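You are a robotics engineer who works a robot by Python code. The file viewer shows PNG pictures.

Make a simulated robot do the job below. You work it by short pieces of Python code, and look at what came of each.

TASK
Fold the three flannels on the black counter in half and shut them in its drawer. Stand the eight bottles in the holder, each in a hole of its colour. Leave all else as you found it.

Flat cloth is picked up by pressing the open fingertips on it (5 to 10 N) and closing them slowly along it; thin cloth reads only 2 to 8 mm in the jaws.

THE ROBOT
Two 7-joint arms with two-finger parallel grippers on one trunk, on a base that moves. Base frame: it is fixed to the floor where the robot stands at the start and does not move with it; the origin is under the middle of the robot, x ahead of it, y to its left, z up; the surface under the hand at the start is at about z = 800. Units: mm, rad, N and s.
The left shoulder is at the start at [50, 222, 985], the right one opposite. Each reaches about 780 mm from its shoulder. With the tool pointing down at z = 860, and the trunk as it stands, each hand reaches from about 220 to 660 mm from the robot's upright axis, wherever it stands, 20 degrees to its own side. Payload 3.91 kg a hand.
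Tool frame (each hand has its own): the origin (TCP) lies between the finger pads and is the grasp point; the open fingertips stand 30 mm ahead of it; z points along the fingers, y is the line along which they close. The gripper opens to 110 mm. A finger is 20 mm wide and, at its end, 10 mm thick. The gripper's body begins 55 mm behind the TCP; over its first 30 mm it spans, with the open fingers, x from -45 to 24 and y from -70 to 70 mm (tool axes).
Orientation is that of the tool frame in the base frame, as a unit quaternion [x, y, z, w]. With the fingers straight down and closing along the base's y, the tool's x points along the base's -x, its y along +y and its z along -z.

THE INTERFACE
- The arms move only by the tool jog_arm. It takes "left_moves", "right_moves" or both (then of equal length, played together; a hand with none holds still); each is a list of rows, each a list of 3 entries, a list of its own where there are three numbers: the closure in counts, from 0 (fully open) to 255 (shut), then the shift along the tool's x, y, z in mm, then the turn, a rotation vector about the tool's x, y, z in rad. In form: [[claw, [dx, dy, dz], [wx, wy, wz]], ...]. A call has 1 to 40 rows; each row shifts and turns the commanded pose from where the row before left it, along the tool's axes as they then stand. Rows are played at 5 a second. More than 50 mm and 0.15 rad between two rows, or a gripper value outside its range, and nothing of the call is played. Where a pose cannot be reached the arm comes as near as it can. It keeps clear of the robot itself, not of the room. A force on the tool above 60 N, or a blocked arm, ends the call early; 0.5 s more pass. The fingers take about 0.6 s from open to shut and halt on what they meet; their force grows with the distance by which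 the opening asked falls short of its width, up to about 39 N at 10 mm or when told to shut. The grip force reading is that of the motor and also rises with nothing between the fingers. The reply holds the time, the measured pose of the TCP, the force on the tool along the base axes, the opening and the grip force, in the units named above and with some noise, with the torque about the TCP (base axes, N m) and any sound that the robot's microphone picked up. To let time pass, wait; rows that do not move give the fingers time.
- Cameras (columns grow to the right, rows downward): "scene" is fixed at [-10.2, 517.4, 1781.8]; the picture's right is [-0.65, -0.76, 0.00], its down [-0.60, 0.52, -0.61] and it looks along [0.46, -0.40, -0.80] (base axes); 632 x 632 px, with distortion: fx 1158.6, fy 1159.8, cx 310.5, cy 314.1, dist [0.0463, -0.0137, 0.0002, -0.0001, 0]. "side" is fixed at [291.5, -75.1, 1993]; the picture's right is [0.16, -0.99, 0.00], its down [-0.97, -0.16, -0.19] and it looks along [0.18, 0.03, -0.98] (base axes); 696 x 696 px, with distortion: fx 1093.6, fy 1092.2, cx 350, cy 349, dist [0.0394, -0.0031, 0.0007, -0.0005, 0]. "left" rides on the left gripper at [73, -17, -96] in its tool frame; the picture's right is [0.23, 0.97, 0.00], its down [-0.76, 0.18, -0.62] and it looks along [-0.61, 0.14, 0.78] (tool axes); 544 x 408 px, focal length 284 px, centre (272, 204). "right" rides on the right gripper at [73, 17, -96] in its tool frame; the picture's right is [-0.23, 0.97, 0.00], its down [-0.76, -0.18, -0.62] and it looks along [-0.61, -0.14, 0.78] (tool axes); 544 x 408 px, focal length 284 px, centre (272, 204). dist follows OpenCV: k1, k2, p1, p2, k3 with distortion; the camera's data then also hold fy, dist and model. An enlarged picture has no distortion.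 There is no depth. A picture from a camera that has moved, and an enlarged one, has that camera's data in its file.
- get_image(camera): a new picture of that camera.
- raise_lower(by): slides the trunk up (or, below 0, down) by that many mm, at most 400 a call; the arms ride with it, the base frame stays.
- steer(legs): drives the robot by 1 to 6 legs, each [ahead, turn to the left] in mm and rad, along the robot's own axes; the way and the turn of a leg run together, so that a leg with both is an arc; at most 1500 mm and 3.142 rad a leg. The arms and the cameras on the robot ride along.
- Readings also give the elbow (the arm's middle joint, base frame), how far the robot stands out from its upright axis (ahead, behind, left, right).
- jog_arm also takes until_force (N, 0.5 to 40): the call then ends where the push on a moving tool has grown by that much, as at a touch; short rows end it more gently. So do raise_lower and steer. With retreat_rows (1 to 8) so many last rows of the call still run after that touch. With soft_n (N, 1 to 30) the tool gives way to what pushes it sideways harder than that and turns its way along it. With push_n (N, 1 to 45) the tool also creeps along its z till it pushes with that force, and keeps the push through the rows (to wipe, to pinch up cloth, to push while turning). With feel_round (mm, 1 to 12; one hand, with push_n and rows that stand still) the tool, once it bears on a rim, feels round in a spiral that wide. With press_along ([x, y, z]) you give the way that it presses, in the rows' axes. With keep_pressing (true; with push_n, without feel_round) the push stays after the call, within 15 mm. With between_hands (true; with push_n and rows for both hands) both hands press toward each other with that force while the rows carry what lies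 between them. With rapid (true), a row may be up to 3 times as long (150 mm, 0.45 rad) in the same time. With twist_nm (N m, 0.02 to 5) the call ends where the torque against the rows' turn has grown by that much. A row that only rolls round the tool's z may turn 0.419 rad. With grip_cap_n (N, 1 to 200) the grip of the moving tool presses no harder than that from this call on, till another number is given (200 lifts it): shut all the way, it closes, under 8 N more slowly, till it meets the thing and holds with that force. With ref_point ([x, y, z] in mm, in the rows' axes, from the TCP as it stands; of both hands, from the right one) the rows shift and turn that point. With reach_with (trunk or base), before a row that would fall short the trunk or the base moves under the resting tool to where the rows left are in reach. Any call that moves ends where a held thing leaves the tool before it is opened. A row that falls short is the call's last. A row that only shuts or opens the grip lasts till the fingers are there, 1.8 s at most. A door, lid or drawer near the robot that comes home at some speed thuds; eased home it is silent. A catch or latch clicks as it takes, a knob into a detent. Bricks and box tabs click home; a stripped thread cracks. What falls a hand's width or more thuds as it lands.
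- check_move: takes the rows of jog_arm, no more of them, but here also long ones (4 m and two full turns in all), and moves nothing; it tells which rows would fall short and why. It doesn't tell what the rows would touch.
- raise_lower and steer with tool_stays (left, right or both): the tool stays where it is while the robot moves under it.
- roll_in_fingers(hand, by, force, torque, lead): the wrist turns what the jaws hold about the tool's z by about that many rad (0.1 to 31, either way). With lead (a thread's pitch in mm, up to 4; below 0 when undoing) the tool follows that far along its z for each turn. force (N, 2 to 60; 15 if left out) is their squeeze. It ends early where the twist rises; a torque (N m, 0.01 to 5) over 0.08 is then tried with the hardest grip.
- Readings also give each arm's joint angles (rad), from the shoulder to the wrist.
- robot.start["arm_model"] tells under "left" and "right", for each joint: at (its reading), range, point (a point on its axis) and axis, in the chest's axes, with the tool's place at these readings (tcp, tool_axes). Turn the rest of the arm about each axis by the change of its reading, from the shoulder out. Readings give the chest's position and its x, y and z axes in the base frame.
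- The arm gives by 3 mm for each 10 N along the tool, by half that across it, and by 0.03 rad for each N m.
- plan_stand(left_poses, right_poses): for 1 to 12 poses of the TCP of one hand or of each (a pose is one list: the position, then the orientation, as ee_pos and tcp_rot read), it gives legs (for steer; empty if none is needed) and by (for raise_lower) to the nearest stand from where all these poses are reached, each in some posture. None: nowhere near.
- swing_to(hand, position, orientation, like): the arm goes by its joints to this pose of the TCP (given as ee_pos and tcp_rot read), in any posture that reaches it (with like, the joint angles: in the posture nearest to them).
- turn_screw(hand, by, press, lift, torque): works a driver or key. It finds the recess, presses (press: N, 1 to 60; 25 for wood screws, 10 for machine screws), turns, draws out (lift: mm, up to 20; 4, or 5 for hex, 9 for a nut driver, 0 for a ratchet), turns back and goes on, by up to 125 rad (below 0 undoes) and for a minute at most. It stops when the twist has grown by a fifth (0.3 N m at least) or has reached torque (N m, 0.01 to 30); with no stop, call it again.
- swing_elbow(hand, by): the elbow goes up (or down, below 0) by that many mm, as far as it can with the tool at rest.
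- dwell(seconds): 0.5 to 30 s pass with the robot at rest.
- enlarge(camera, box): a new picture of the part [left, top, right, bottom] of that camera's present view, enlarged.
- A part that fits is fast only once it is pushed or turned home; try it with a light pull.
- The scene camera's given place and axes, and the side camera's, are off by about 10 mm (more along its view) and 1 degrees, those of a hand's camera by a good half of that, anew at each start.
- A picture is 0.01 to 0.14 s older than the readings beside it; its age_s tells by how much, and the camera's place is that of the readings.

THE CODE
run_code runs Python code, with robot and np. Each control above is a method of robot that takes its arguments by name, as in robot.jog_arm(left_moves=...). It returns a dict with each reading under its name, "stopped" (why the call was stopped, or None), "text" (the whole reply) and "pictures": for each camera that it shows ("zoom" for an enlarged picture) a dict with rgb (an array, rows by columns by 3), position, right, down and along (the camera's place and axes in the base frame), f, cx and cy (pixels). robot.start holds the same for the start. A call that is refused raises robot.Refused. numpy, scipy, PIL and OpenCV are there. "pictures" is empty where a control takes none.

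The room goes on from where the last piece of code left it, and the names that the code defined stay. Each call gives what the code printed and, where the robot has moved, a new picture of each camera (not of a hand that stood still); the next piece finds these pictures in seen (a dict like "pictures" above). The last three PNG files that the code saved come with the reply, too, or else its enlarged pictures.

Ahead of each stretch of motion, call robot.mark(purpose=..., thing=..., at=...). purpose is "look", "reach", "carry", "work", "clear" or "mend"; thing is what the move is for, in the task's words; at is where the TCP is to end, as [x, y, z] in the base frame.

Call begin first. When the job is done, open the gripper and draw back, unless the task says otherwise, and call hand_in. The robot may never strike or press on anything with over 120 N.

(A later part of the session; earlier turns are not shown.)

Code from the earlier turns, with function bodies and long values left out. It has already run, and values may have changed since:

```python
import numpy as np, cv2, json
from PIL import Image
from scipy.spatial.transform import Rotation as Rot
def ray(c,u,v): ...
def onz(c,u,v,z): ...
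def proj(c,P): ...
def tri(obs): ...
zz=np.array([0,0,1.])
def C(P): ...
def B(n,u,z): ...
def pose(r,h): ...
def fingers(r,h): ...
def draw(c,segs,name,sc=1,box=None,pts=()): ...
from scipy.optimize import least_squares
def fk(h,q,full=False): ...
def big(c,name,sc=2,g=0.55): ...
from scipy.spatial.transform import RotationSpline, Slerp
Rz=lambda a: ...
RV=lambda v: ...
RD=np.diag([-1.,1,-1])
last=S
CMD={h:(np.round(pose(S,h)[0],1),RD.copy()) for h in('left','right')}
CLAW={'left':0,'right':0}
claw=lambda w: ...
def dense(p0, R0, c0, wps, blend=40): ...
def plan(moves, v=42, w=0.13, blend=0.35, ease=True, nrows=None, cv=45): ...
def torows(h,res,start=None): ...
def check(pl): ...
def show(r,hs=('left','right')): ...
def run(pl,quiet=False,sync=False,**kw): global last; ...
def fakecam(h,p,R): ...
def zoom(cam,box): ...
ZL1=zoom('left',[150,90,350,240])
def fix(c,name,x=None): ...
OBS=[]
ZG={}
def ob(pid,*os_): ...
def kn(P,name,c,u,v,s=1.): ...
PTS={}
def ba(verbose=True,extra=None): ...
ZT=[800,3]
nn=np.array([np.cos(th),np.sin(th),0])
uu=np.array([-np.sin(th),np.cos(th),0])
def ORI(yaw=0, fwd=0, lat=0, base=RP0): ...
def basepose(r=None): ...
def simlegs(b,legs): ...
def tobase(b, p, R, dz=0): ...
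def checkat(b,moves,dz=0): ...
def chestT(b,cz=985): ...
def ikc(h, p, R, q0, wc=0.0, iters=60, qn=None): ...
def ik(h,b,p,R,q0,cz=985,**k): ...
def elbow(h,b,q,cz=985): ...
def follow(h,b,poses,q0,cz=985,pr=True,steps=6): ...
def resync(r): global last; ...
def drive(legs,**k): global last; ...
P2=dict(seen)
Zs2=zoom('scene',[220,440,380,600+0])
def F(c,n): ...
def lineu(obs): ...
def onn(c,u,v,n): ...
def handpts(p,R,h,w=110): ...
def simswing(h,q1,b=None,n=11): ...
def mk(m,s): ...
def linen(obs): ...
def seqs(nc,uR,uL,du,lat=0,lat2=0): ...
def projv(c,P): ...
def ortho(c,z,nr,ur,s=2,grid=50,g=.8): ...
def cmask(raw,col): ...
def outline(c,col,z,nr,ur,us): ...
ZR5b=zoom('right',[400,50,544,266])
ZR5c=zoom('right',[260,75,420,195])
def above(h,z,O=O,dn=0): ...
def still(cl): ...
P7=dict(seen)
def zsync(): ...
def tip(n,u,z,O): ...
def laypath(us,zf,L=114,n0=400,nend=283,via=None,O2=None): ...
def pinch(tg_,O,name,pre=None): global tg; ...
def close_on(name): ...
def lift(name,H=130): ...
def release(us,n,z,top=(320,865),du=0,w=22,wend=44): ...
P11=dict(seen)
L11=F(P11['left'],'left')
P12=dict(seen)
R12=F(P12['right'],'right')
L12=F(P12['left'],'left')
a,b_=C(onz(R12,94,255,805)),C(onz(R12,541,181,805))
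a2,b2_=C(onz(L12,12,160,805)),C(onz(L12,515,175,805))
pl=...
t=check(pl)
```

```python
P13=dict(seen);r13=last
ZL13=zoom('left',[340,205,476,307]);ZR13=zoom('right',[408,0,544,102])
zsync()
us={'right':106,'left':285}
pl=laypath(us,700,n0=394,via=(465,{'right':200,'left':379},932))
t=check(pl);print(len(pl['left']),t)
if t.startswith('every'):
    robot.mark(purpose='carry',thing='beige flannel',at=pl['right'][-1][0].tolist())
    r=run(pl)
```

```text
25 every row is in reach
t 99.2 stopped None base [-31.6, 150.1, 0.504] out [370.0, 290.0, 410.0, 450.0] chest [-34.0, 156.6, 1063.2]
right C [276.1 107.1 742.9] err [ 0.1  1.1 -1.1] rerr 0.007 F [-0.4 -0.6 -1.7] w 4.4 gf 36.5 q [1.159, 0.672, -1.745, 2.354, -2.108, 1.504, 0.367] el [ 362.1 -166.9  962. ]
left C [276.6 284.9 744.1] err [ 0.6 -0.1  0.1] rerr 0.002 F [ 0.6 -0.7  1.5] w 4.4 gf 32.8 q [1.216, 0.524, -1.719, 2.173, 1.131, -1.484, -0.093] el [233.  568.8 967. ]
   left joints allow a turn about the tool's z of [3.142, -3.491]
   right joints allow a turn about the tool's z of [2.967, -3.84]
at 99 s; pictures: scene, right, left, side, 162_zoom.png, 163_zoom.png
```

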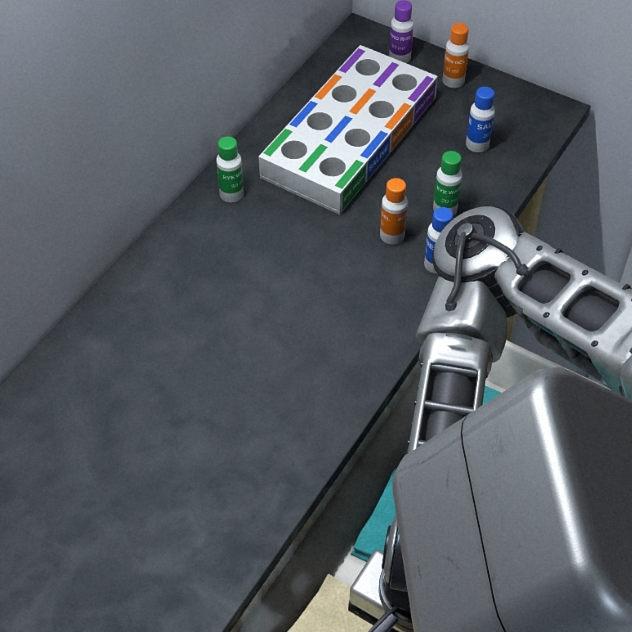

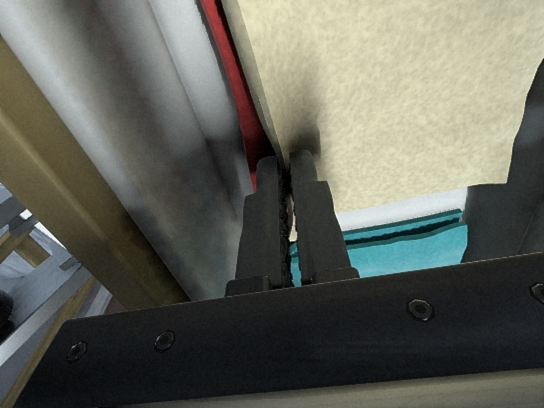

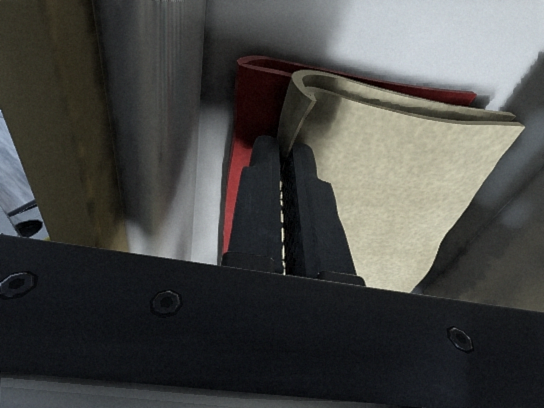

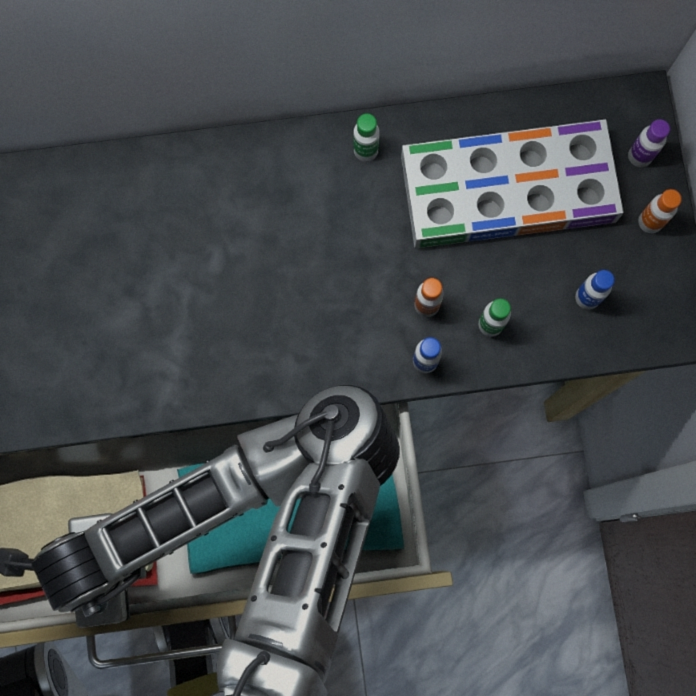

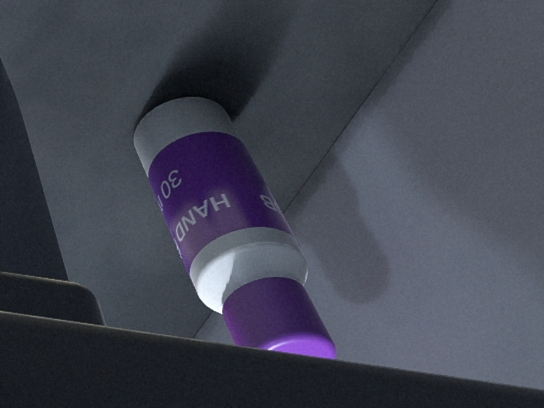

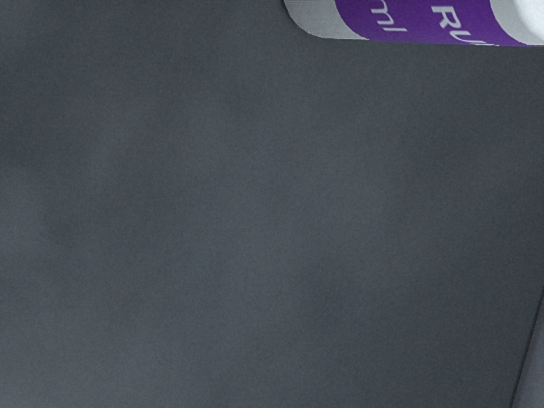

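```python
pl=release(us,280,714)
rel={h:pl[h][:5] for h in pl}
def chain(first,moves,**k):
    old=dict(CMD);oc=dict(CLAW)
    for h in first: CMD[h]=first[h][-1][:2];CLAW[h]=first[h][-1][2]
    b_=plan(moves,**k);CMD.update(old);CLAW.update(oc)
    return {h:first[h]+b_[h] for h in first}
def longcheck(h,res): return robot.check_move(**{h+'_moves':torows(h,res)})['text'].replace('with reach_with the robot looks for a place from which the rows are in reach','')[:220]
for u in(200,250,300):
  for yaw in(0,-.4):
    seq=[rel['left'][-1]]+[(tip(n,uu_,z,ORI(yaw*k,f)),ORI(yaw*k,f),255) for n,uu_,z,f,k in[(255,285,800,0,0),(185,u,795,-.15,0),(187,u,745,0,0),(260,u,735,.3,.3),(350,u,725,.8,.7),(420,u,715,1.25,1),(452,u,715,1.25,1),(360,u,735,1.25,1)]]
    print(u,yaw,longcheck('left',seq))
print('wheel',C(onz(F(P13['left'],'left'),45,45,90)),C(onz(F(P13['left'],'left'),3,45,90)),C(onz(F(P13['left'],'left'),90,45,90)),basepose())
```

```text
200 0 every row is in reach
200 -0.4 every row is in reach
250 0 every row is in reach
250 -0.4 every row is in reach
300 0 left hand would fall short: row 4 (row 4: joint 4 at its end (1 is at the shoulder); short by 12.0 mm and 0.035 rad; another posture of the arm reaches the last pose; )
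300 -0.4 left hand would fall short: row 4 (row 4: joint 4 at its end (1 is at the shoulder); short by 12.0 mm and 0.035 rad; another posture of the arm reaches the last pose; )
wheel [-107.6  315.    90. ] [-229.   287.6   90. ] [ 22.7 344.4  90. ] [ 13.2 159.7   0.2]
at 99 s; pictures: scene, side
```

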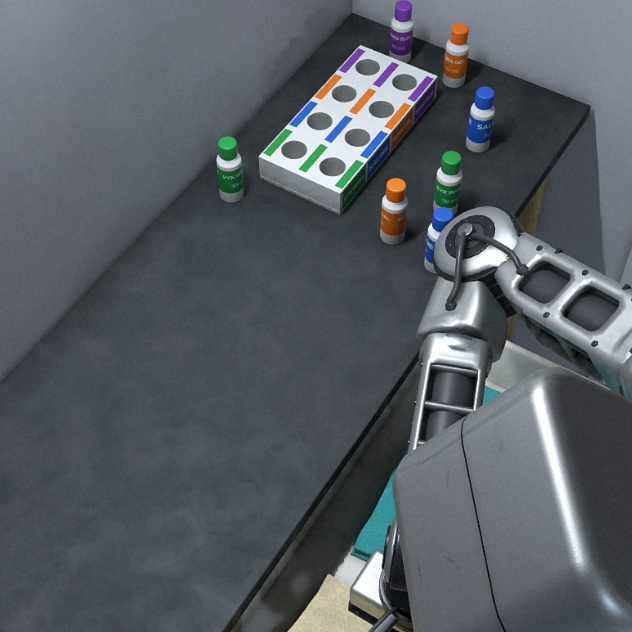

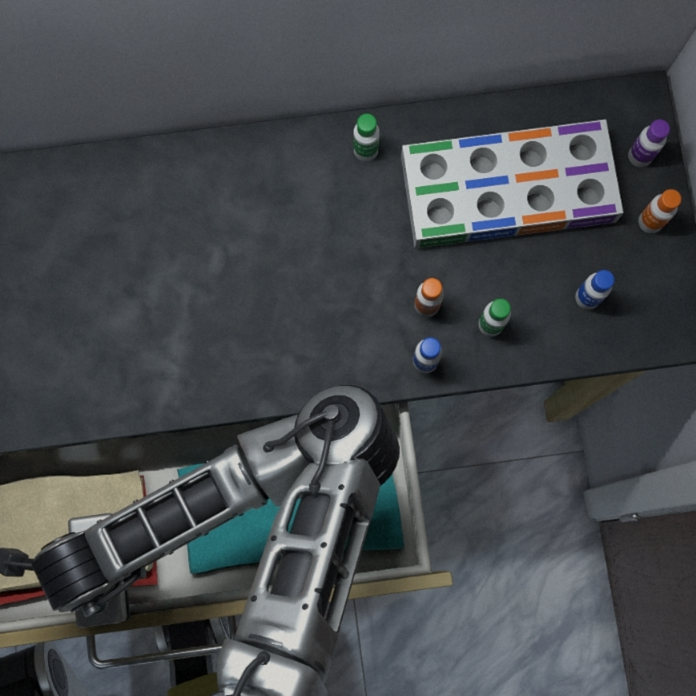

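```python
O0=ORI()
pl=chain(rel,{'left':[(tip(268,283,800,O0),O0,claw(22)),(tip(228,262,812,ORI(0,-.08)),ORI(0,-.08),claw(22))],
              'right':[(tip(282,95,820,O0),O0,claw(22)),(tip(350,-30,880,O0),O0,claw(40))]},v=38)
t=check(pl);print(t)
if t.startswith('every'):
    robot.mark(purpose='clear',thing='beige flannel',at=pl['left'][-1][0].tolist())
    r=run(pl)
```

```text
every row is in reach
t 102.3 stopped None base [-31.6, 150.1, 0.504] out [390.0, 290.0, 390.0, 570.0] chest [-34.0, 156.7, 1063.2]
right C [349.  -29.8 908.9] err [-1.   0.2 -1.1] rerr 0.008 F [-1.7 -0.7 -1. ] w 39.3 gf 0.0 q [1.461, 1.3, -1.292, 2.424, -1.464, 1.705, -0.23] el [ 262.1 -302.6 1058. ]
left C [230.5 262.3 842.3] err [0.1 0.3 0.4] rerr 0.005 F [-0.3 -1.2  0.3] w 22.4 gf 0.0 q [1.358, 0.435, -1.524, 2.347, 1.478, -1.669, 0.127] el [ 260.4  548.9 1005.1]
   left joints allow a turn about the tool's z of [3.142, -2.793]
   right joints allow a turn about the tool's z of [3.142, -2.618]
at 102 s; pictures: scene, right, left, side
```

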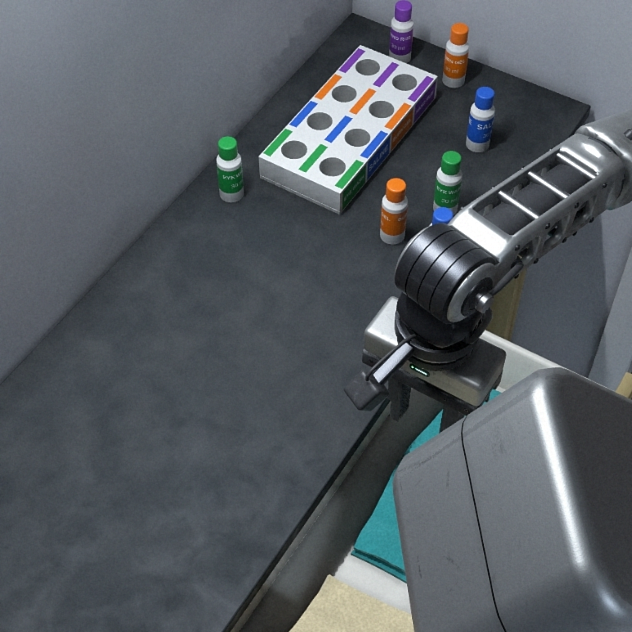

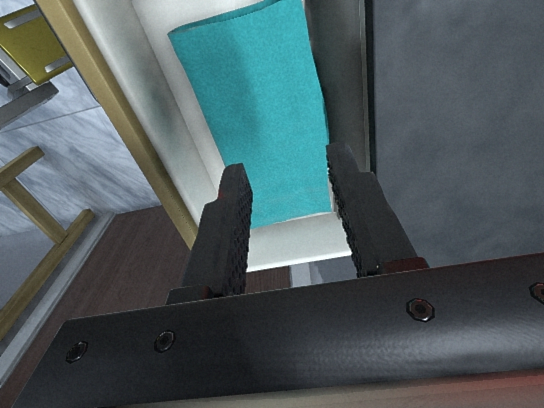

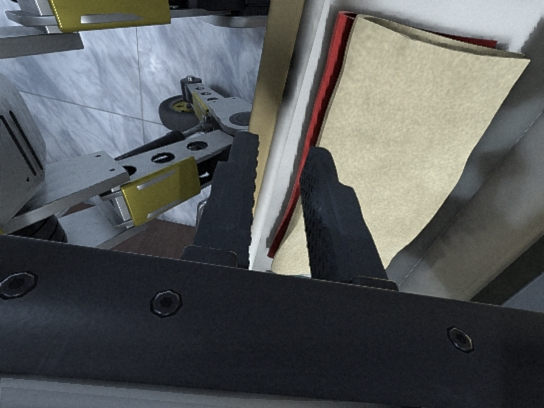

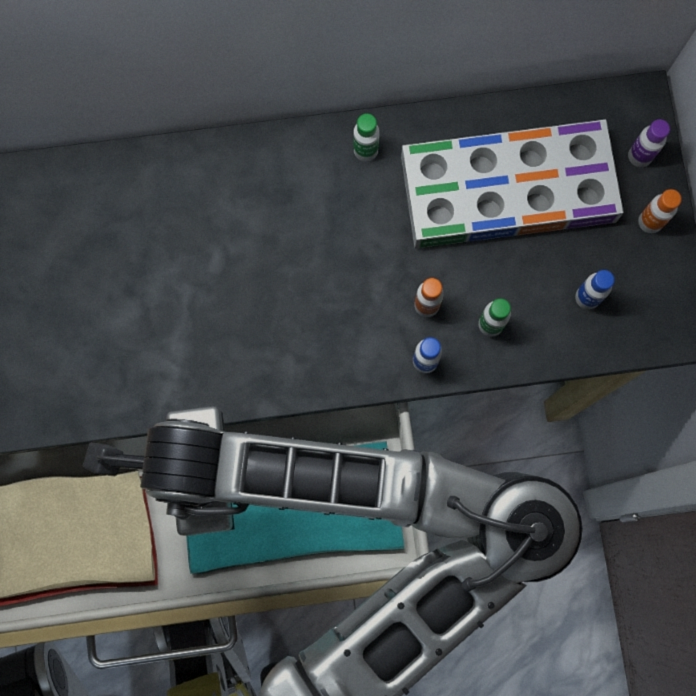

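```python
P14=dict(seen)
ZL14=zoom('left',[270,0,544,205]);Zd14=zoom('side',[0,420,210,630])
Image.fromarray(np.hstack([big(ZL14,None,1,.8),cv2.resize(big(Zd14,None,1,.8),(408,408))])).save('a.png')
def W(n,u,z,f,c=255,yaw=0): O=ORI(yaw,f);return (tip(n,u,z,O),O,c)
a=plan({'left':[W(180,232,805,-.15),W(184,220,742,-.03)]},v=30,blend=.4,cv=30)
pl=chain(a,{'left':[W(200,220,740,.03),W(270,220,738,.42),W(350,220,736,.88),W(415,220,735,1.2),W(430,220,735,1.22)]},v=18,w=.09)
t=check(pl);print(len(pl['left']),t)
if t.startswith('every'):
    robot.mark(purpose='reach',thing='drawer',at=a['left'][-1][0].tolist())
    r=run(a)
    robot.mark(purpose='work',thing='drawer',at=W(452,220,735,1.22)[0].tolist())
    if not r['stopped']: r=run({'left':pl['left'][len(a['left']):]})
```

```text
23 every row is in reach
t 103.7 stopped None base [-31.6, 150.1, 0.504] out [400.0, 290.0, 340.0, 570.0] chest [-34.0, 156.6, 1063.2]
left C [184.3 220.8 772.1] err [-0.6  0.8  0.1] rerr 0.006 F [0.8 0.3 0.9] w 0.0 gf 30.1 q [1.211, 0.253, -1.768, 2.354, 1.155, -1.606, 0.346] el [271.2 498.6 956. ]
   left joints allow a turn about the tool's z of [3.491, -0.698]
t 107.5 stopped None base [-31.6, 150.1, 0.504] out [420.0, 290.0, 310.0, 570.0] chest [-34.0, 156.5, 1063.7]
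left C [401.8 220.4 745.8] err [-0.1  0.4  0.5] rerr 0.004 F [-5.5  0.   1.4] w 0.0 gf 30.1 q [1.225, 0.129, -2.224, 1.929, -0.183, -1.655, 0.538] el [280.3 466.5 952. ]
   left joints allow a turn about the tool's z of [4.014, -3.491]
at 108 s; pictures: scene, left, side, a.png
```

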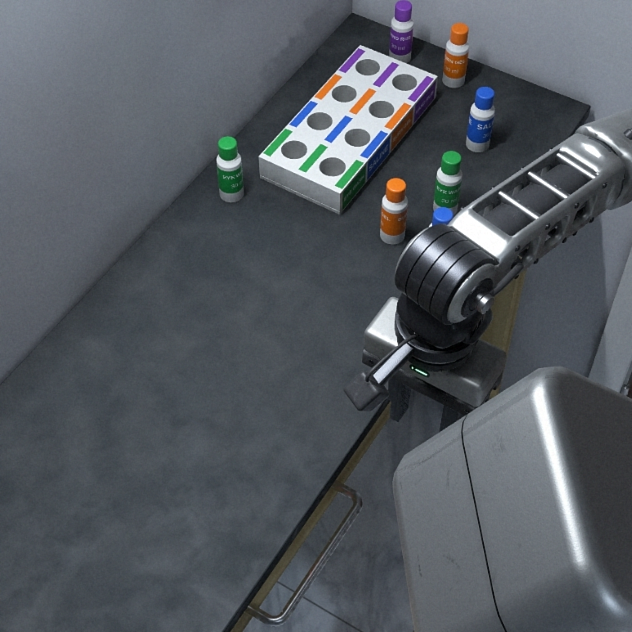

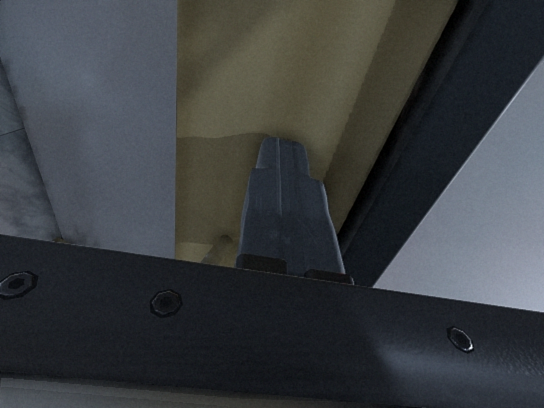

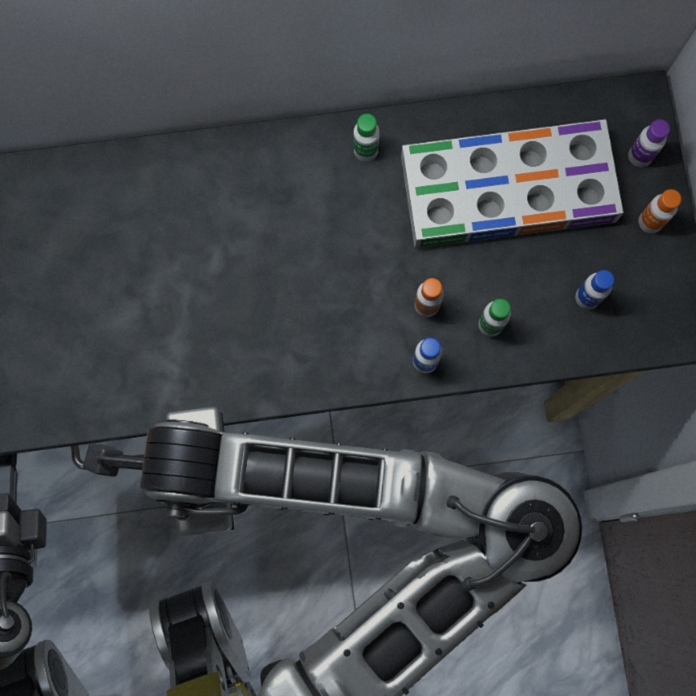

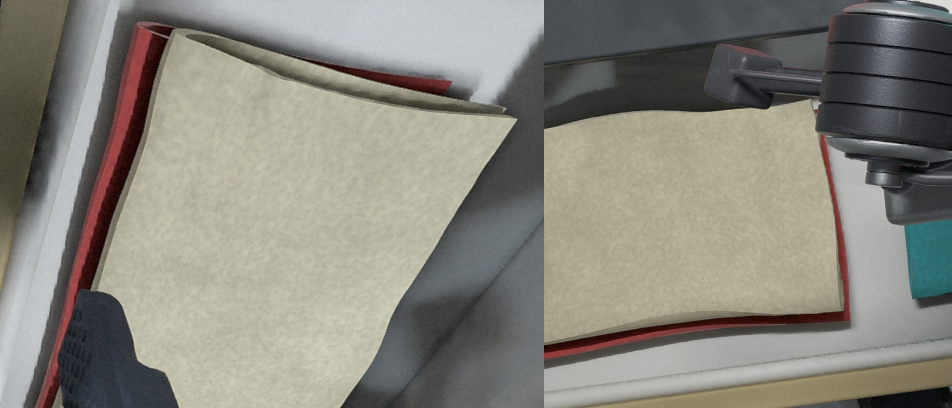

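```python
p,R=CMD['left']
r=run({'left':[(p+nn*d,R,255) for d in np.arange(3,31,3)]},until_force=12)
print(r['text'][:260]);print('tip',C(pose(r,'left')[0]+R[:,2]*30))
Zs15=zoom('scene',[220,440,380,600])
Image.fromarray(np.hstack([big(Zs2,None,1),big(Zs15,None,1)])).save('a.png')
```

```text
t 110.1 stopped stopped in row 10 (left hand): the force on the tool changed by as much as was asked; the commanded pose now lies on the row's line, as far along as the tool got base [-31.5, 150.1, 0.504] out [440.0, 290.0, 310.0, 570.0] chest [-34.0, 156.5, 1063.7]
left C [422.4 219.8 745.3] err [0. 0. 0.] rerr 0.000 F [-5.8  0.1  0.6] w 0.0 gf 30.4 q [1.236, 0.134, -2.196, 1.874, -0.168, -1.585, 0.524] el [281.8 468.2 955. ]
   left joints allow a turn about the tool's z of [4.014, -3.491]
   heard thud
   stopped in row 10 (left hand) the force on the tool changed by as much as was asked; the commanded pose now lies on the row's line, as far along as the tool got
t: 110.1
left_ee_pos: [339.9, 333.4, 745.3]
left_tcp_rot: [0.49, 0.66, 0.458, 0.34]
left_ft_force: [-5.6, -1.6, 0.6]
left_torque: [0.32, -0.23, 0.08]
left_gripper_width: 0.0
left_grasp_force: 30.4
left_joint angles: [1.236, 0.134, -2.196, 1.874, -0.168, -1.585
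tip [450.5 219.8 735. ]
at 110 s; pictures: scene, left, side, a.png
```

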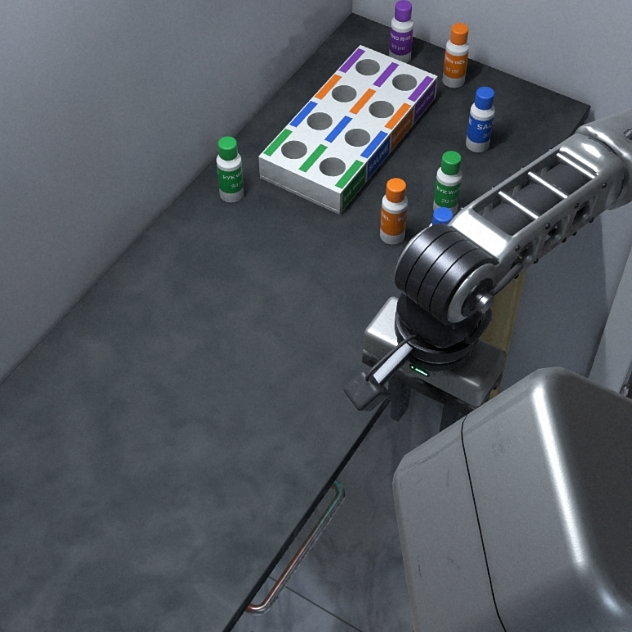

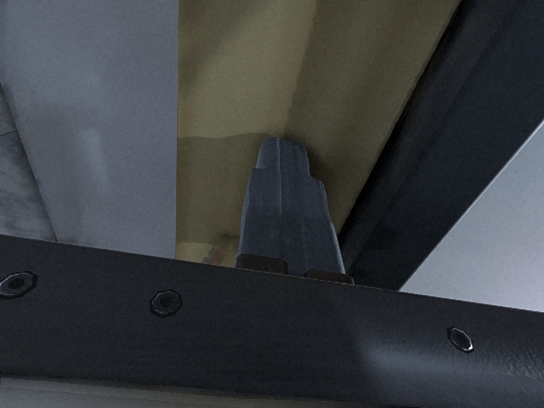

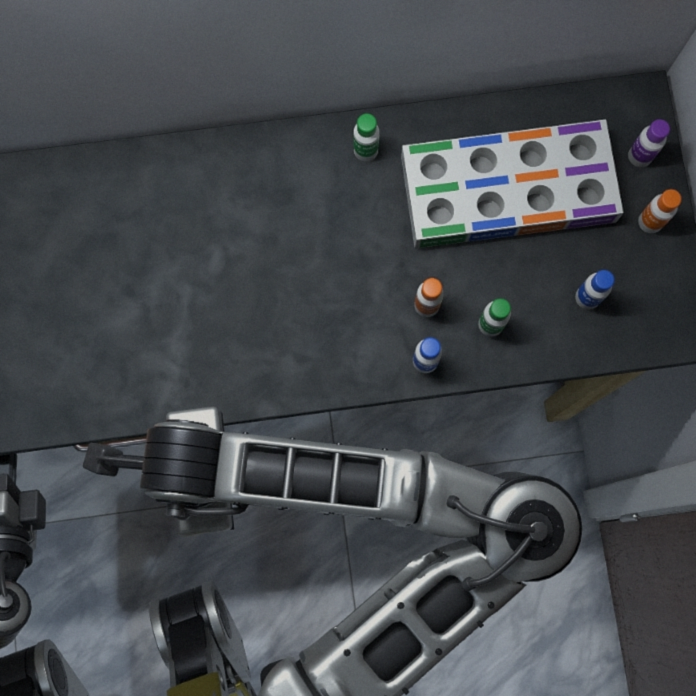

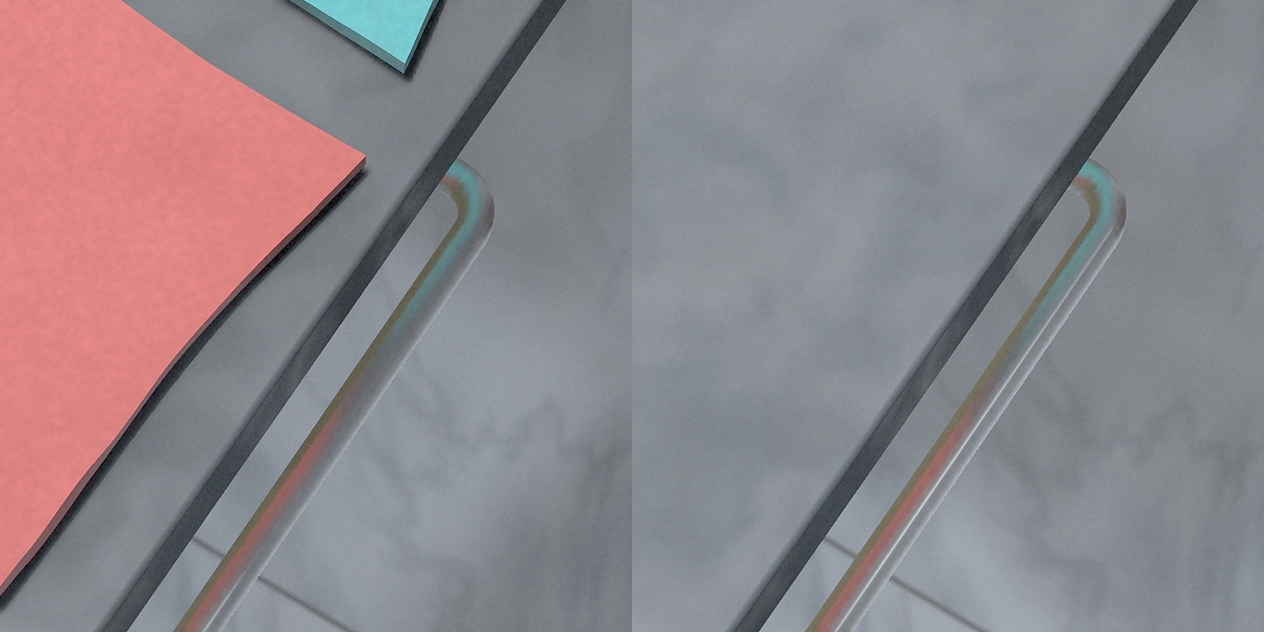

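```python
ZA=zoom('side',[395,105,635,345]);ZB=zoom('side',[500,105,696,320]);ZC=zoom('side',[340,100,530,390])
ZD=zoom('scene',[250,30,450,230]);ZE=zoom('scene',[360,0,520,160]);ZF=zoom('scene',[350,130,500,280]);ZG_=zoom('scene',[190,110,310,230]);ZH=zoom('side',[310,90,430,210])
def capfit(c,name,P,col,r=17):
    cc=F(c,name);q=proj(cc,P);sc_=cc['f']/np.linalg.norm(P-cc['position'])
    h=cv2.cvtColor(np.ascontiguousarray(c['rgb']),cv2.COLOR_RGB2HSV).astype(int);H,Sa,V=h[...,0],h[...,1],h[...,2]
    h0={'g':70,'b':112,'o':11,'p':137}[col]
    m=((abs(H-h0)<16)&(Sa>95)&(V>35)).astype(np.uint8)
    m=cv2.morphologyEx(m,cv2.MORPH_OPEN,np.ones((3,3)))
    n,lab=cv2.connectedComponents(m);x,y=int(q[0]),int(q[1])
    if not(0<=x<m.shape[1] and 0<=y<m.shape[0]) or lab[y,x]==0: return None
    k=(lab==lab[y,x]).astype(np.uint8);ct=max(cv2.findContours(k,cv2.RETR_EXTERNAL,cv2.CHAIN_APPROX_NONE)[0],key=len);hull=cv2.convexHull(ct)
    Mo=cv2.moments(hull);return Mo['m10']/Mo['m00'],Mo['m01']/Mo['m00'],hull,Mo['m00']/sc_**2,cv2.minAreaRect(hull)[1],sc_
def holefit(c,name,P):
    cc=F(c,name);g=cv2.GaussianBlur(cv2.cvtColor(np.ascontiguousarray(c['rgb']),cv2.COLOR_RGB2GRAY).astype(np.float32),(0,0),.8)
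    an=np.linspace(0,2*np.pi,48,endpoint=False);rs=np.arange(10.5,19,.1);P=P.copy()
    for it in range(3):
        X=P+(np.cos(an)[:,None,None]*nn+np.sin(an)[:,None,None]*uu)*rs[None,:,None]
        x,y=projv(cc,X);v=cv2.remap(g,x.astype(np.float32),y.astype(np.float32),cv2.INTER_LINEAR)
        d=v[:,6:]-v[:,:-6];e=rs[3:-3][d.argmax(1)];ok=d.max(1)>12
        A=np.c_[np.cos(an),np.sin(an),np.ones(48)]
        s=least_squares(lambda s:(A@s-e)[ok],[0,0,14.5],loss='cauchy',f_scale=.3).x;P=P+s[0]*nn+s[1]*uu
    return proj(cc,P),s[2],C(P),np.median(abs(A@s-e))
HOL={(row,col):B(n,u,836.3) for row,n in(('near',611),('far',662.5)) for col,u in zip('gbop',(-303.3,-359,-414.6,-470.2))}
holeobs={}
for k,P in HOL.items():
    for nm,c in(('side',ZA),('scene',ZD),('right',ZR5b)):
        q,rr,Pc,e=holefit(c,nm,P);holeobs[k,nm]=(c,q);print(k,nm,Pc,'r %.2f e %.2f'%(rr,e))
capobs={};ims=[]
for nm,c in(('side',ZB),('side',ZC),('side',ZH),('scene',ZE),('scene',ZF),('scene',ZG_),('right',ZR5c),('right',P7['right']),('left',ZL1)):
    im=np.ascontiguousarray(c['rgb']).copy()
    for k in('g1','g2','b1','b2','o1','o2','p1','p2'):
        f=capfit(c,nm,PTS[k]-zz*6,k[0])
        if f is None: continue
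        capobs[k,id(c)]=(nm,c,f);cv2.polylines(im,[f[2]],True,(255,255,0),1);print(nm,k,'area %.0f'%f[3],np.array(f[4])/f[5],C(onz(F(c,nm),f[0],f[1],876)))
    ims.append(cv2.resize(im,(420,420)))
Image.fromarray(np.vstack([np.hstack(ims[i:i+3]) for i in(0,3,6)])).save('a.png')
```

```text
('near', 'g') side [ 612.1 -301.9  836.3] r 15.08 e 0.04
('near', 'g') scene [ 612.4 -301.6  836.3] r 15.07 e 0.07
('near', 'g') right [ 610.7 -302.4  836.3] r 14.91 e 0.07
('near', 'b') side [ 612.2 -357.5  836.3] r 15.06 e 0.05
('near', 'b') scene [ 612.5 -357.3  836.3] r 15.08 e 0.07
('near', 'b') right [ 610.7 -357.7  836.3] r 14.93 e 0.11
('near', 'o') side [ 612.2 -413.1  836.3] r 15.08 e 0.07
('near', 'o') scene [ 612.6 -413.1  836.3] r 15.10 e 0.08
('near', 'o') right [ 610.6 -413.1  836.3] r 14.94 e 0.14
('near', 'p') side [ 612.3 -468.7  836.3] r 15.08 e 0.07
('near', 'p') scene [ 612.6 -468.8  836.3] r 15.11 e 0.09
('near', 'p') right [ 610.7 -468.6  836.3] r 14.85 e 0.12
('far', 'g') side [ 663.8 -301.9  836.3] r 15.09 e 0.05
('far', 'g') scene [ 664.2 -301.5  836.3] r 15.08 e 0.09
('far', 'g') right [ 662.  -302.3  836.3] r 14.90 e 0.09
('far', 'b') side [ 663.8 -357.4  836.3] r 15.10 e 0.01
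('far', 'b') scene [ 664.2 -357.2  836.3] r 15.09 e 0.09
('far', 'b') right [ 662.  -357.6  836.3] r 14.86 e 0.13
('far', 'o') side [ 663.9 -413.1  836.3] r 15.07 e 0.06
('far', 'o') scene [ 664.3 -413.   836.3] r 15.09 e 0.08
('far', 'o') right [ 661.9 -413.   836.3] r 14.89 e 0.12
('far', 'p') side [ 663.9 -468.7  836.3] r 15.06 e 0.05
('far', 'p') scene [ 664.4 -468.7  836.3] r 15.09 e 0.07
('far', 'p') right [ 662.  -468.4  836.3] r 14.91 e 0.13
side g2 area 401 [22.4 22.4] [ 486.  -342.6  876. ]
side b1 area 466 [21.8 26. ] [ 501.9 -453.8  876. ]
side o1 area 517 [22.6 27.9] [ 579.  -538.3  876. ]
side p1 area 525 [22.6 28.5] [ 657.3 -540.5  876. ]
side g1 area 452 [26.  21.5] [ 705.6 -232.1  876. ]
side g2 area 396 [22.3 22.3] [ 486.2 -342.7  876. ]
side b2 area 390 [22.9 21.1] [ 454.7 -264.8  876. ]
side o2 area 403 [21.  23.6] [ 517.2 -275.4  876. ]
side g1 area 459 [26.3 21.4] [ 705.1 -232.2  876. ]
scene g2 area 192 [10.7 21.6] [ 490.  -351.1  876. ]
scene b1 area 543 [22.2 28.2] [ 501.6 -453.   876. ]
scene o1 area 529 [21.6 28.1] [ 578.7 -537.3  876. ]
scene p1 area 522 [21.3 27.9] [ 657.1 -539.6  876. ]
scene g2 area 511 [21.5 27.5] [ 485.4 -341.5  876. ]
scene b2 area 355 [19.  23.1] [ 456.5 -267.3  876. ]
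scene o2 area 501 [21.3 27.3] [ 516.4 -274.2  876. ]
scene g1 area 492 [27. 21.] [ 705.3 -230.9  876. ]
right b2 area 481 [26.7 22.3] [ 454.2 -265.   876. ]
right o2 area 570 [28.  24.8] [ 516.2 -275.6  876. ]
right g1 area 954 [35.3 33.6] [ 701.4 -230.7  876. ]
right b2 area 562 [23.5 28.9] [ 455.4 -263.9  876. ]
left p2 area 472 [21.1 25.9] [705.2 370.4 876. ]
at 110 s; pictures: a.png
```

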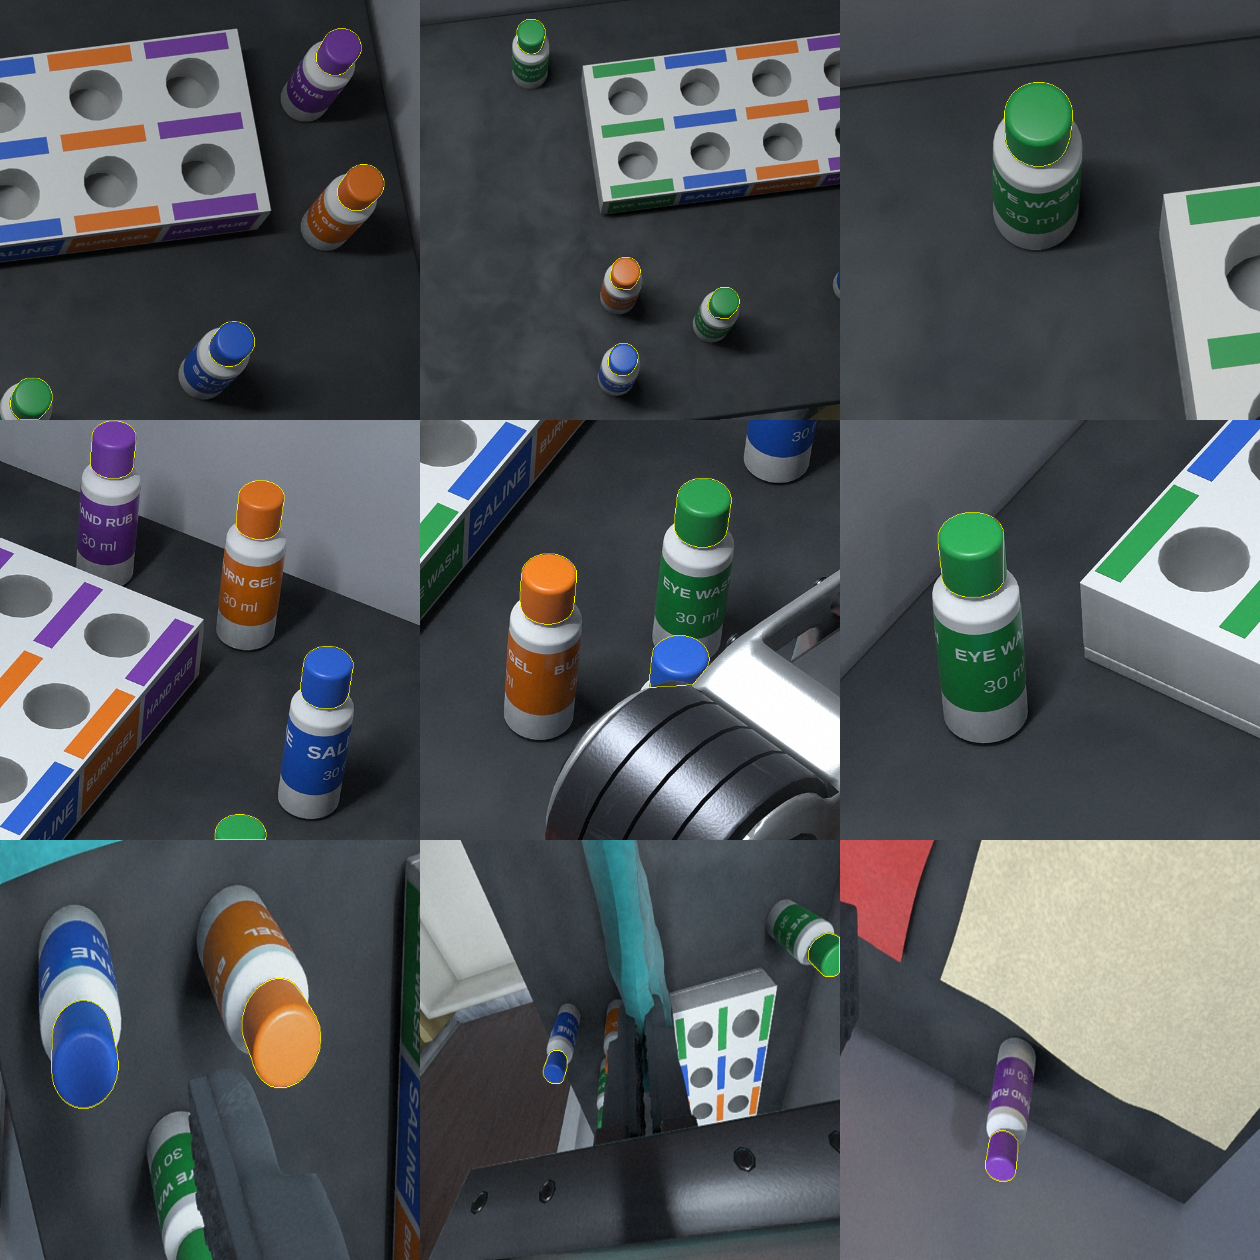

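```python
old={'g1','g2','b1','b2','o1','o2','p1','p2','h_g_far','h_p_far','h_g_near','h_p_near'}
OBS[:]=[o for o in OBS if o[0] not in old]
for k in old:
    if k.startswith('h_'): PTS.pop(k,None);ZG.pop(k,None)
    else: PTS[k]=PTS[k]-zz*8
for (k,nm),(c,q) in holeobs.items():
    pid='H'+k[0]+k[1];ob(pid,(nm,c,q[0],q[1],.7 if nm!='right' else 1.));ZG[pid]='holder'
bad={('g2',id(ZE)),('b2',id(ZF)),('g1',id(P7['right'])),('g2',id(ZB))}
for key,(nm,c,f) in capobs.items():
    if key in bad: continue
    ob(key[0],(nm,c,f[0],f[1],1.5 if nm in('right','left') else 1.))
for k,P in HOL.items():
    if k[1] in 'gb':
        q,rr,Pc,e=holefit(P7['right'],'right',P);print(k,Pc,round(rr,2),round(e,2))
        if e<.3: ob('H'+k[0]+k[1],('right',P7['right'],q[0],q[1],.7))
f=capfit(P2['scene'],'scene',PTS['b2'],'b');ob('b2',('scene',P2['scene'],f[0],f[1],.7))
ZT[:]=[799.7,1.]
x=ba()
for k in sorted(PTS):
    if ZG.get(k) in('cap','holder'):print(k,C(PTS[k]))
def bottle(P,rb=13.8,zt=799.7,hs=(0,59,67,85),rc=10.5):
    an=np.linspace(0,2*np.pi,25);segs=[]
    for h_,r_ in zip(hs,(rb,rb,rc,rc)):
        pts=[np.array([P[0]+r_*np.cos(a),P[1]+r_*np.sin(a),zt+h_]) for a in an];segs+=list(zip(pts[:-1],pts[1:]))
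    return segs
draw(F(ZG_,'scene'),bottle(PTS['g1']),'a.png',1);a=np.array(Image.open('a.png'))[:,:420]
draw(F(ZL13,'left'),bottle(PTS['p2']),'a.png',1.55);b_=np.array(Image.open('a.png'))[:632,100:650]
draw(F(ZR5c,'right'),bottle(PTS['o2'])+bottle(PTS['b2']),'a.png',1.55);c_=np.array(Image.open('a.png'))[:632,:700]
Image.fromarray(np.hstack([a,b_,c_])).save('a.png')
```

```text
('near', 'g') [ 611.8 -300.9  836.3] 14.79 0.16
('near', 'b') [ 611.7 -356.2  836.3] 14.73 0.16
('far', 'g') [ 663.1 -300.9  836.3] 14.74 0.14
('far', 'b') [ 663.  -356.2  836.3] 14.7 0.24
rms 0.51 [('linright', 5.4)]
scene [ 4.5  1.5 -5.5] [-0.01, -0.11, 0.19]
side [ 2.2 -1.   1.5] [-0.26, -0.16, 0.07]
left [-3.2  1.  11.1] [-0.08, -0.38, 0.12]
right [-7.5 -2.5  3.5] [0.23, -0.1, 0.11]
z [805.  834.1 872.6 713.4] theta 0.2954 [414.  799.6]
Hfarb [ 664.2 -359.   834.1]
Hfarg [ 664.3 -303.2  834.1]
Hfaro [ 664.2 -414.8  834.1]
Hfarp [ 664.1 -470.6  834.1]
Hnearb [ 612.4 -359.   834.1]
Hnearg [ 612.4 -303.2  834.1]
Hnearo [ 612.3 -414.8  834.1]
Hnearp [ 612.3 -470.6  834.1]
b1 [ 501.7 -455.9  872.6]
b2 [ 454.4 -266.1  872.7]
g1 [ 706.4 -233.5  872.7]
g2 [ 485.8 -344.3  872.6]
hFL [ 693.  -272.9  834.1]
hFR [ 692.3 -501.6  834. ]
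hNL [ 583.9 -272.7  834.1]
hNR [ 583.7 -501.2  834. ]
o1 [ 579.1 -540.8  872.6]
o2 [ 517.1 -276.9  872.6]
p1 [ 657.7 -543.1  872.6]
p2 [709.7 371.9 872.6]
at 110 s; pictures: a.png
```

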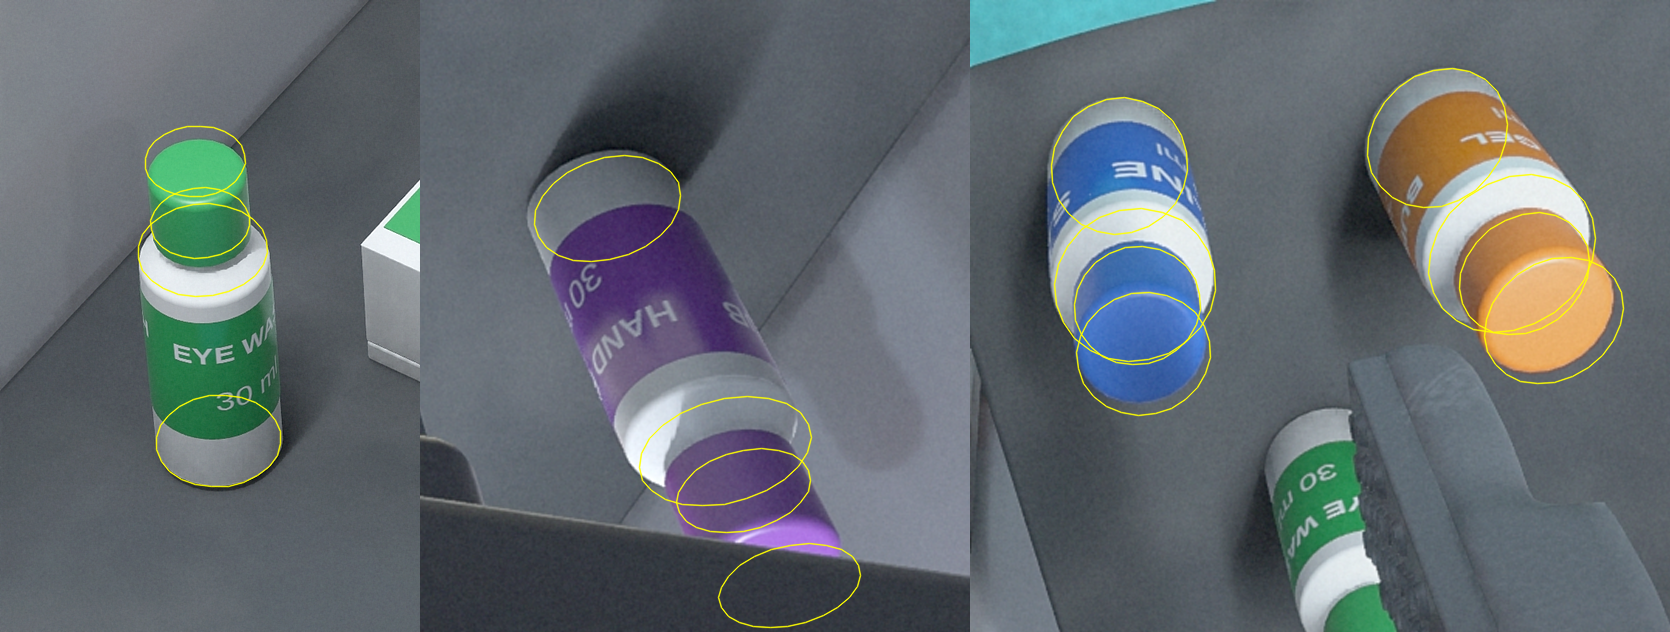

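```python
def OB(yaw,f): return ORI(yaw,f,0,RD)
def grasp(P,O):
    f=np.arccos(-O[2,2]);zt=863.8+10*np.sin(f);d=(874-zt)/np.cos(f)
    return np.array([P[0],P[1],874.])-O[:,2]*(30-d)
p2=B(708.5,372.5,0)
for f in(.5,.55,.6):
    O=OB(0,f);G=grasp(p2,O)
    m=Slerp([0,1],Rot.from_matrix([CMD['left'][1],O]))
    pl=plan({'left':[(B(355,228,765),m(.08).as_matrix(),claw(10)),(B(385,275,905),m(.5).as_matrix(),claw(30)),(G-O[:,2]*65,O,claw(42)),(G,O,claw(42))]})
    print(f,C(G),len(pl['left']),check(pl)[:200])
for b2 in[(190,-20,-.6),(170,-10,-.6),(200,0,-.55)]:
    print(b2)
    O=OB(-1.1,.55);follow('left',b2,[(grasp(PTS['Hnearp'],O)+zz*50,O),(grasp(PTS['Hnearp'],O),O)],[1.6,.2,-1.5,1,1.4,-1.2,.5],1064)
    O=OB(-.55,.3);follow('right',b2,[(grasp(PTS[k],O)+zz*dz,O) for k,dz in(('p1',0),('p1',100),('Hfarp',0),('o1',0),('b1',0),('b2',0),('b2',100),('g1',0),('Hfarg',100))],[1.5,.5,-1.5,1,-1.5,1.5,-2.5],1064)
```

```text
0.5 [697.1 372.5 894.9] 18 left hand would fall short: row 18 (row 18: joint 4 at its end (1 is at the shoulder); short by 3.0 mm and 0.0 rad; no clear posture reaches the last pose from here; it does with the base 100.0 mm ahe
0.55 [695.9 372.5 894.6] 18 every row is in reach
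0.6 [694.7 372.5 894.2] 18 every row is in reach
(190, -20, -0.6)
left [ 606.6 -459.3  944.6] [1.62, -0.16, -1.48, 0.87, 1.27, -1.19, 0.58] err 0.0 0.000 marg 0.25 el [ 559.1  -83.3 1080.3]
left [ 606.6 -459.3  894.6] [1.52, -0.15, -1.5, 0.89, 1.18, -1.13, 0.6] err 0.0 0.000 marg 0.25 el [ 560.5  -82.2 1049.7]
right [ 652.1 -539.7  895.4] [1.6, 0.21, -1.61, 0.6, -1.63, 1.3, -2.78] err 0.0 0.000 marg 0.22 el [ 326.  -432.6 1073.1]
right [ 652.1 -539.7  995.4] [1.77, 0.11, -1.59, 0.4, -1.57, 1.46, -2.9] err 0.0 0.000 marg 0.10 el [ 340.1 -406.7 1122.7]
right [ 658.5 -467.1  895.4] [1.64, 0.22, -1.67, 0.89, -1.64, 1.3, -2.5] err 0.0 0.000 marg 0.50 el [ 321.9 -436.5 1082.4]
right [ 573.4 -537.4  895.4] [1.66, 0.58, -1.68, 1.22, -1.65, 1.29, -2.53] err 0.0 0.000 marg 0.47 el [ 237.  -498.7 1084.6]
right [ 496.1 -452.5  895.4] [1.71, 0.79, -1.71, 1.81, -1.74, 1.34, -2.14] err 0.0 0.000 marg 0.66 el [ 176.6 -520.  1092.5]
right [ 448.8 -262.7  895.4] [1.83, 0.47, -1.76, 2.22, -1.73, 1.41, -1.42] err 0.0 0.000 marg 0.29 el [ 258.9 -479.2 1129.4]
right [ 448.8 -262.7  995.4] [2.11, 0.49, -1.67, 2.14, -1.39, 1.45, -1.56] err 0.0 0.000 marg 0.37 el [ 230.6 -465.2 1201.3]
right [ 700.7 -230.   895.4] [1.69, -0.24, -1.75, 0.87, -1.61, 1.34, -2.06] err 0.0 0.000 marg 0.16 el [ 389.6 -318.  1094.9]
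right [ 658.6 -299.7  995.4] [1.89, 0.03, -1.68, 1.11, -1.5, 1.47, -2.12] err 0.0 0.000 marg 0.43 el [ 346.  -383.5 1154.8]
(170, -10, -0.6)
left [ 606.6 -459.3  944.6] [1.62, -0.22, -1.46, 0.69, 1.29, -1.17, 0.45] err 0.0 0.000 marg 0.18 el [ 524.9  -85.8 1079.1]
left [ 606.6 -459.3  894.6] [1.51, -0.21, -1.47, 0.71, 1.21, -1.1, 0.47] err 0.0 0.000 marg 0.19 el [ 526.7  -84.3 1049.8]
right [ 652.1 -539.7  895.4] [1.59, -0.07, -1.54, 0.04, -1.62, 1.29, -2.99] err 6.9 0.082 marg 0.01 el [ 352.6 -354.9 1070.1]
right [ 652.1 -539.7  995.4] [1.76, -0.07, -1.54, 0.04, -1.6, 1.45, -2.99] err 16.2 0.086 marg 0.01 el [ 348.1 -352.4 1119.2]
right [ 658.5 -467.1  895.4] [1.61, 0.11, -1.63, 0.65, -1.65, 1.31, -2.63] err 0.0 0.000 marg 0.37 el [ 324.2 -400.5 1075.1]
right [ 573.4 -537.4  895.4] [1.64, 0.5, -1.66, 1.07, -1.64, 1.29, -2.61] err 0.0 0.000 marg 0.40 el [ 238.4 -477.4 1080.9]
right [ 496.1 -452.5  895.4] [1.7, 0.74, -1.71, 1.71, -1.72, 1.33, -2.2] err 0.0 0.000 marg 0.68 el [ 171.9 -505.8 1092.1]
right [ 448.8 -262.7  895.4] [1.81, 0.47, -1.76, 2.14, -1.73, 1.4, -1.49] err 0.0 0.000 marg 0.37 el [ 241.  -468.7 1126. ]
right [ 448.8 -262.7  995.4] [2.08, 0.47, -1.69, 2.06, -1.41, 1.45, -1.62] err 0.0 0.000 marg 0.45 el [ 216.6 -454.7 1196.5]
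right [ 700.7 -230.   895.4] [1.66, -0.32, -1.73, 0.65, -1.62, 1.35, -2.2] err 0.0 0.000 marg 0.08 el [ 376.6 -284.4 1085.5]
right [ 658.6 -299.7  995.4] [1.86, -0.03, -1.66, 0.95, -1.52, 1.48, -2.21] err 0.0 0.000 marg 0.37 el [ 337.6 -358.8 1146.3]
(200, 0, -0.55)
left [ 606.6 -459.3  944.6] [1.63, -0.37, -1.47, 0.58, 1.31, -1.16, 0.44] err 0.0 0.000 marg 0.03 el [ 521.6  -86.  1081.6]
left [ 606.6 -459.3  894.6] [1.52, -0.36, -1.49, 0.6, 1.23, -1.09, 0.47] err 0.0 0.000 marg 0.04 el [ 524.3  -84.6 1052.8]
right [ 652.1 -539.7  895.4] [1.61, 0.36, -1.62, 0.73, -1.63, 1.3, -2.76] err 0.0 0.000 marg 0.24 el [ 324.5 -438.5 1074.2]
right [ 652.1 -539.7  995.4] [1.78, 0.29, -1.61, 0.58, -1.56, 1.46, -2.85] err 0.0 0.000 marg 0.16 el [ 334.9 -420.4 1123.9]
right [ 658.5 -467.1  895.4] [1.65, 0.37, -1.68, 1.0, -1.64, 1.3, -2.49] err 0.0 0.000 marg 0.51 el [ 321.9 -440.  1084.1]
right [ 573.4 -537.4  895.4] [1.66, 0.7, -1.68, 1.27, -1.66, 1.29, -2.55] err 0.0 0.000 marg 0.45 el [ 237.2 -491.9 1082.9]
right [ 496.1 -452.5  895.4] [1.7, 0.93, -1.69, 1.86, -1.75, 1.36, -2.19] err 0.0 0.000 marg 0.65 el [ 172.8 -509.4 1086. ]
right [ 448.8 -262.7  895.4] [1.8, 0.62, -1.75, 2.3, -1.76, 1.45, -1.44] err 0.0 0.000 marg 0.21 el [ 255.2 -479.  1119. ]
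right [ 448.8 -262.7  995.4] [2.11, 0.63, -1.67, 2.22, -1.4, 1.49, -1.57] err 0.0 0.000 marg 0.30 el [ 229.2 -465.  1191.2]
right [ 700.7 -230.   895.4] [1.72, -0.07, -1.77, 1.05, -1.61, 1.33, -2.0] err 0.0 0.000 marg 0.33 el [ 397.8 -333.4 1102.9]
right [ 658.6 -299.7  995.4] [1.91, 0.18, -1.71, 1.24, -1.5, 1.46, -2.09] err 0.0 0.000 marg 0.55 el [ 348.8 -390.4 1158.9]
at 110 s; pictures: scene, side
```

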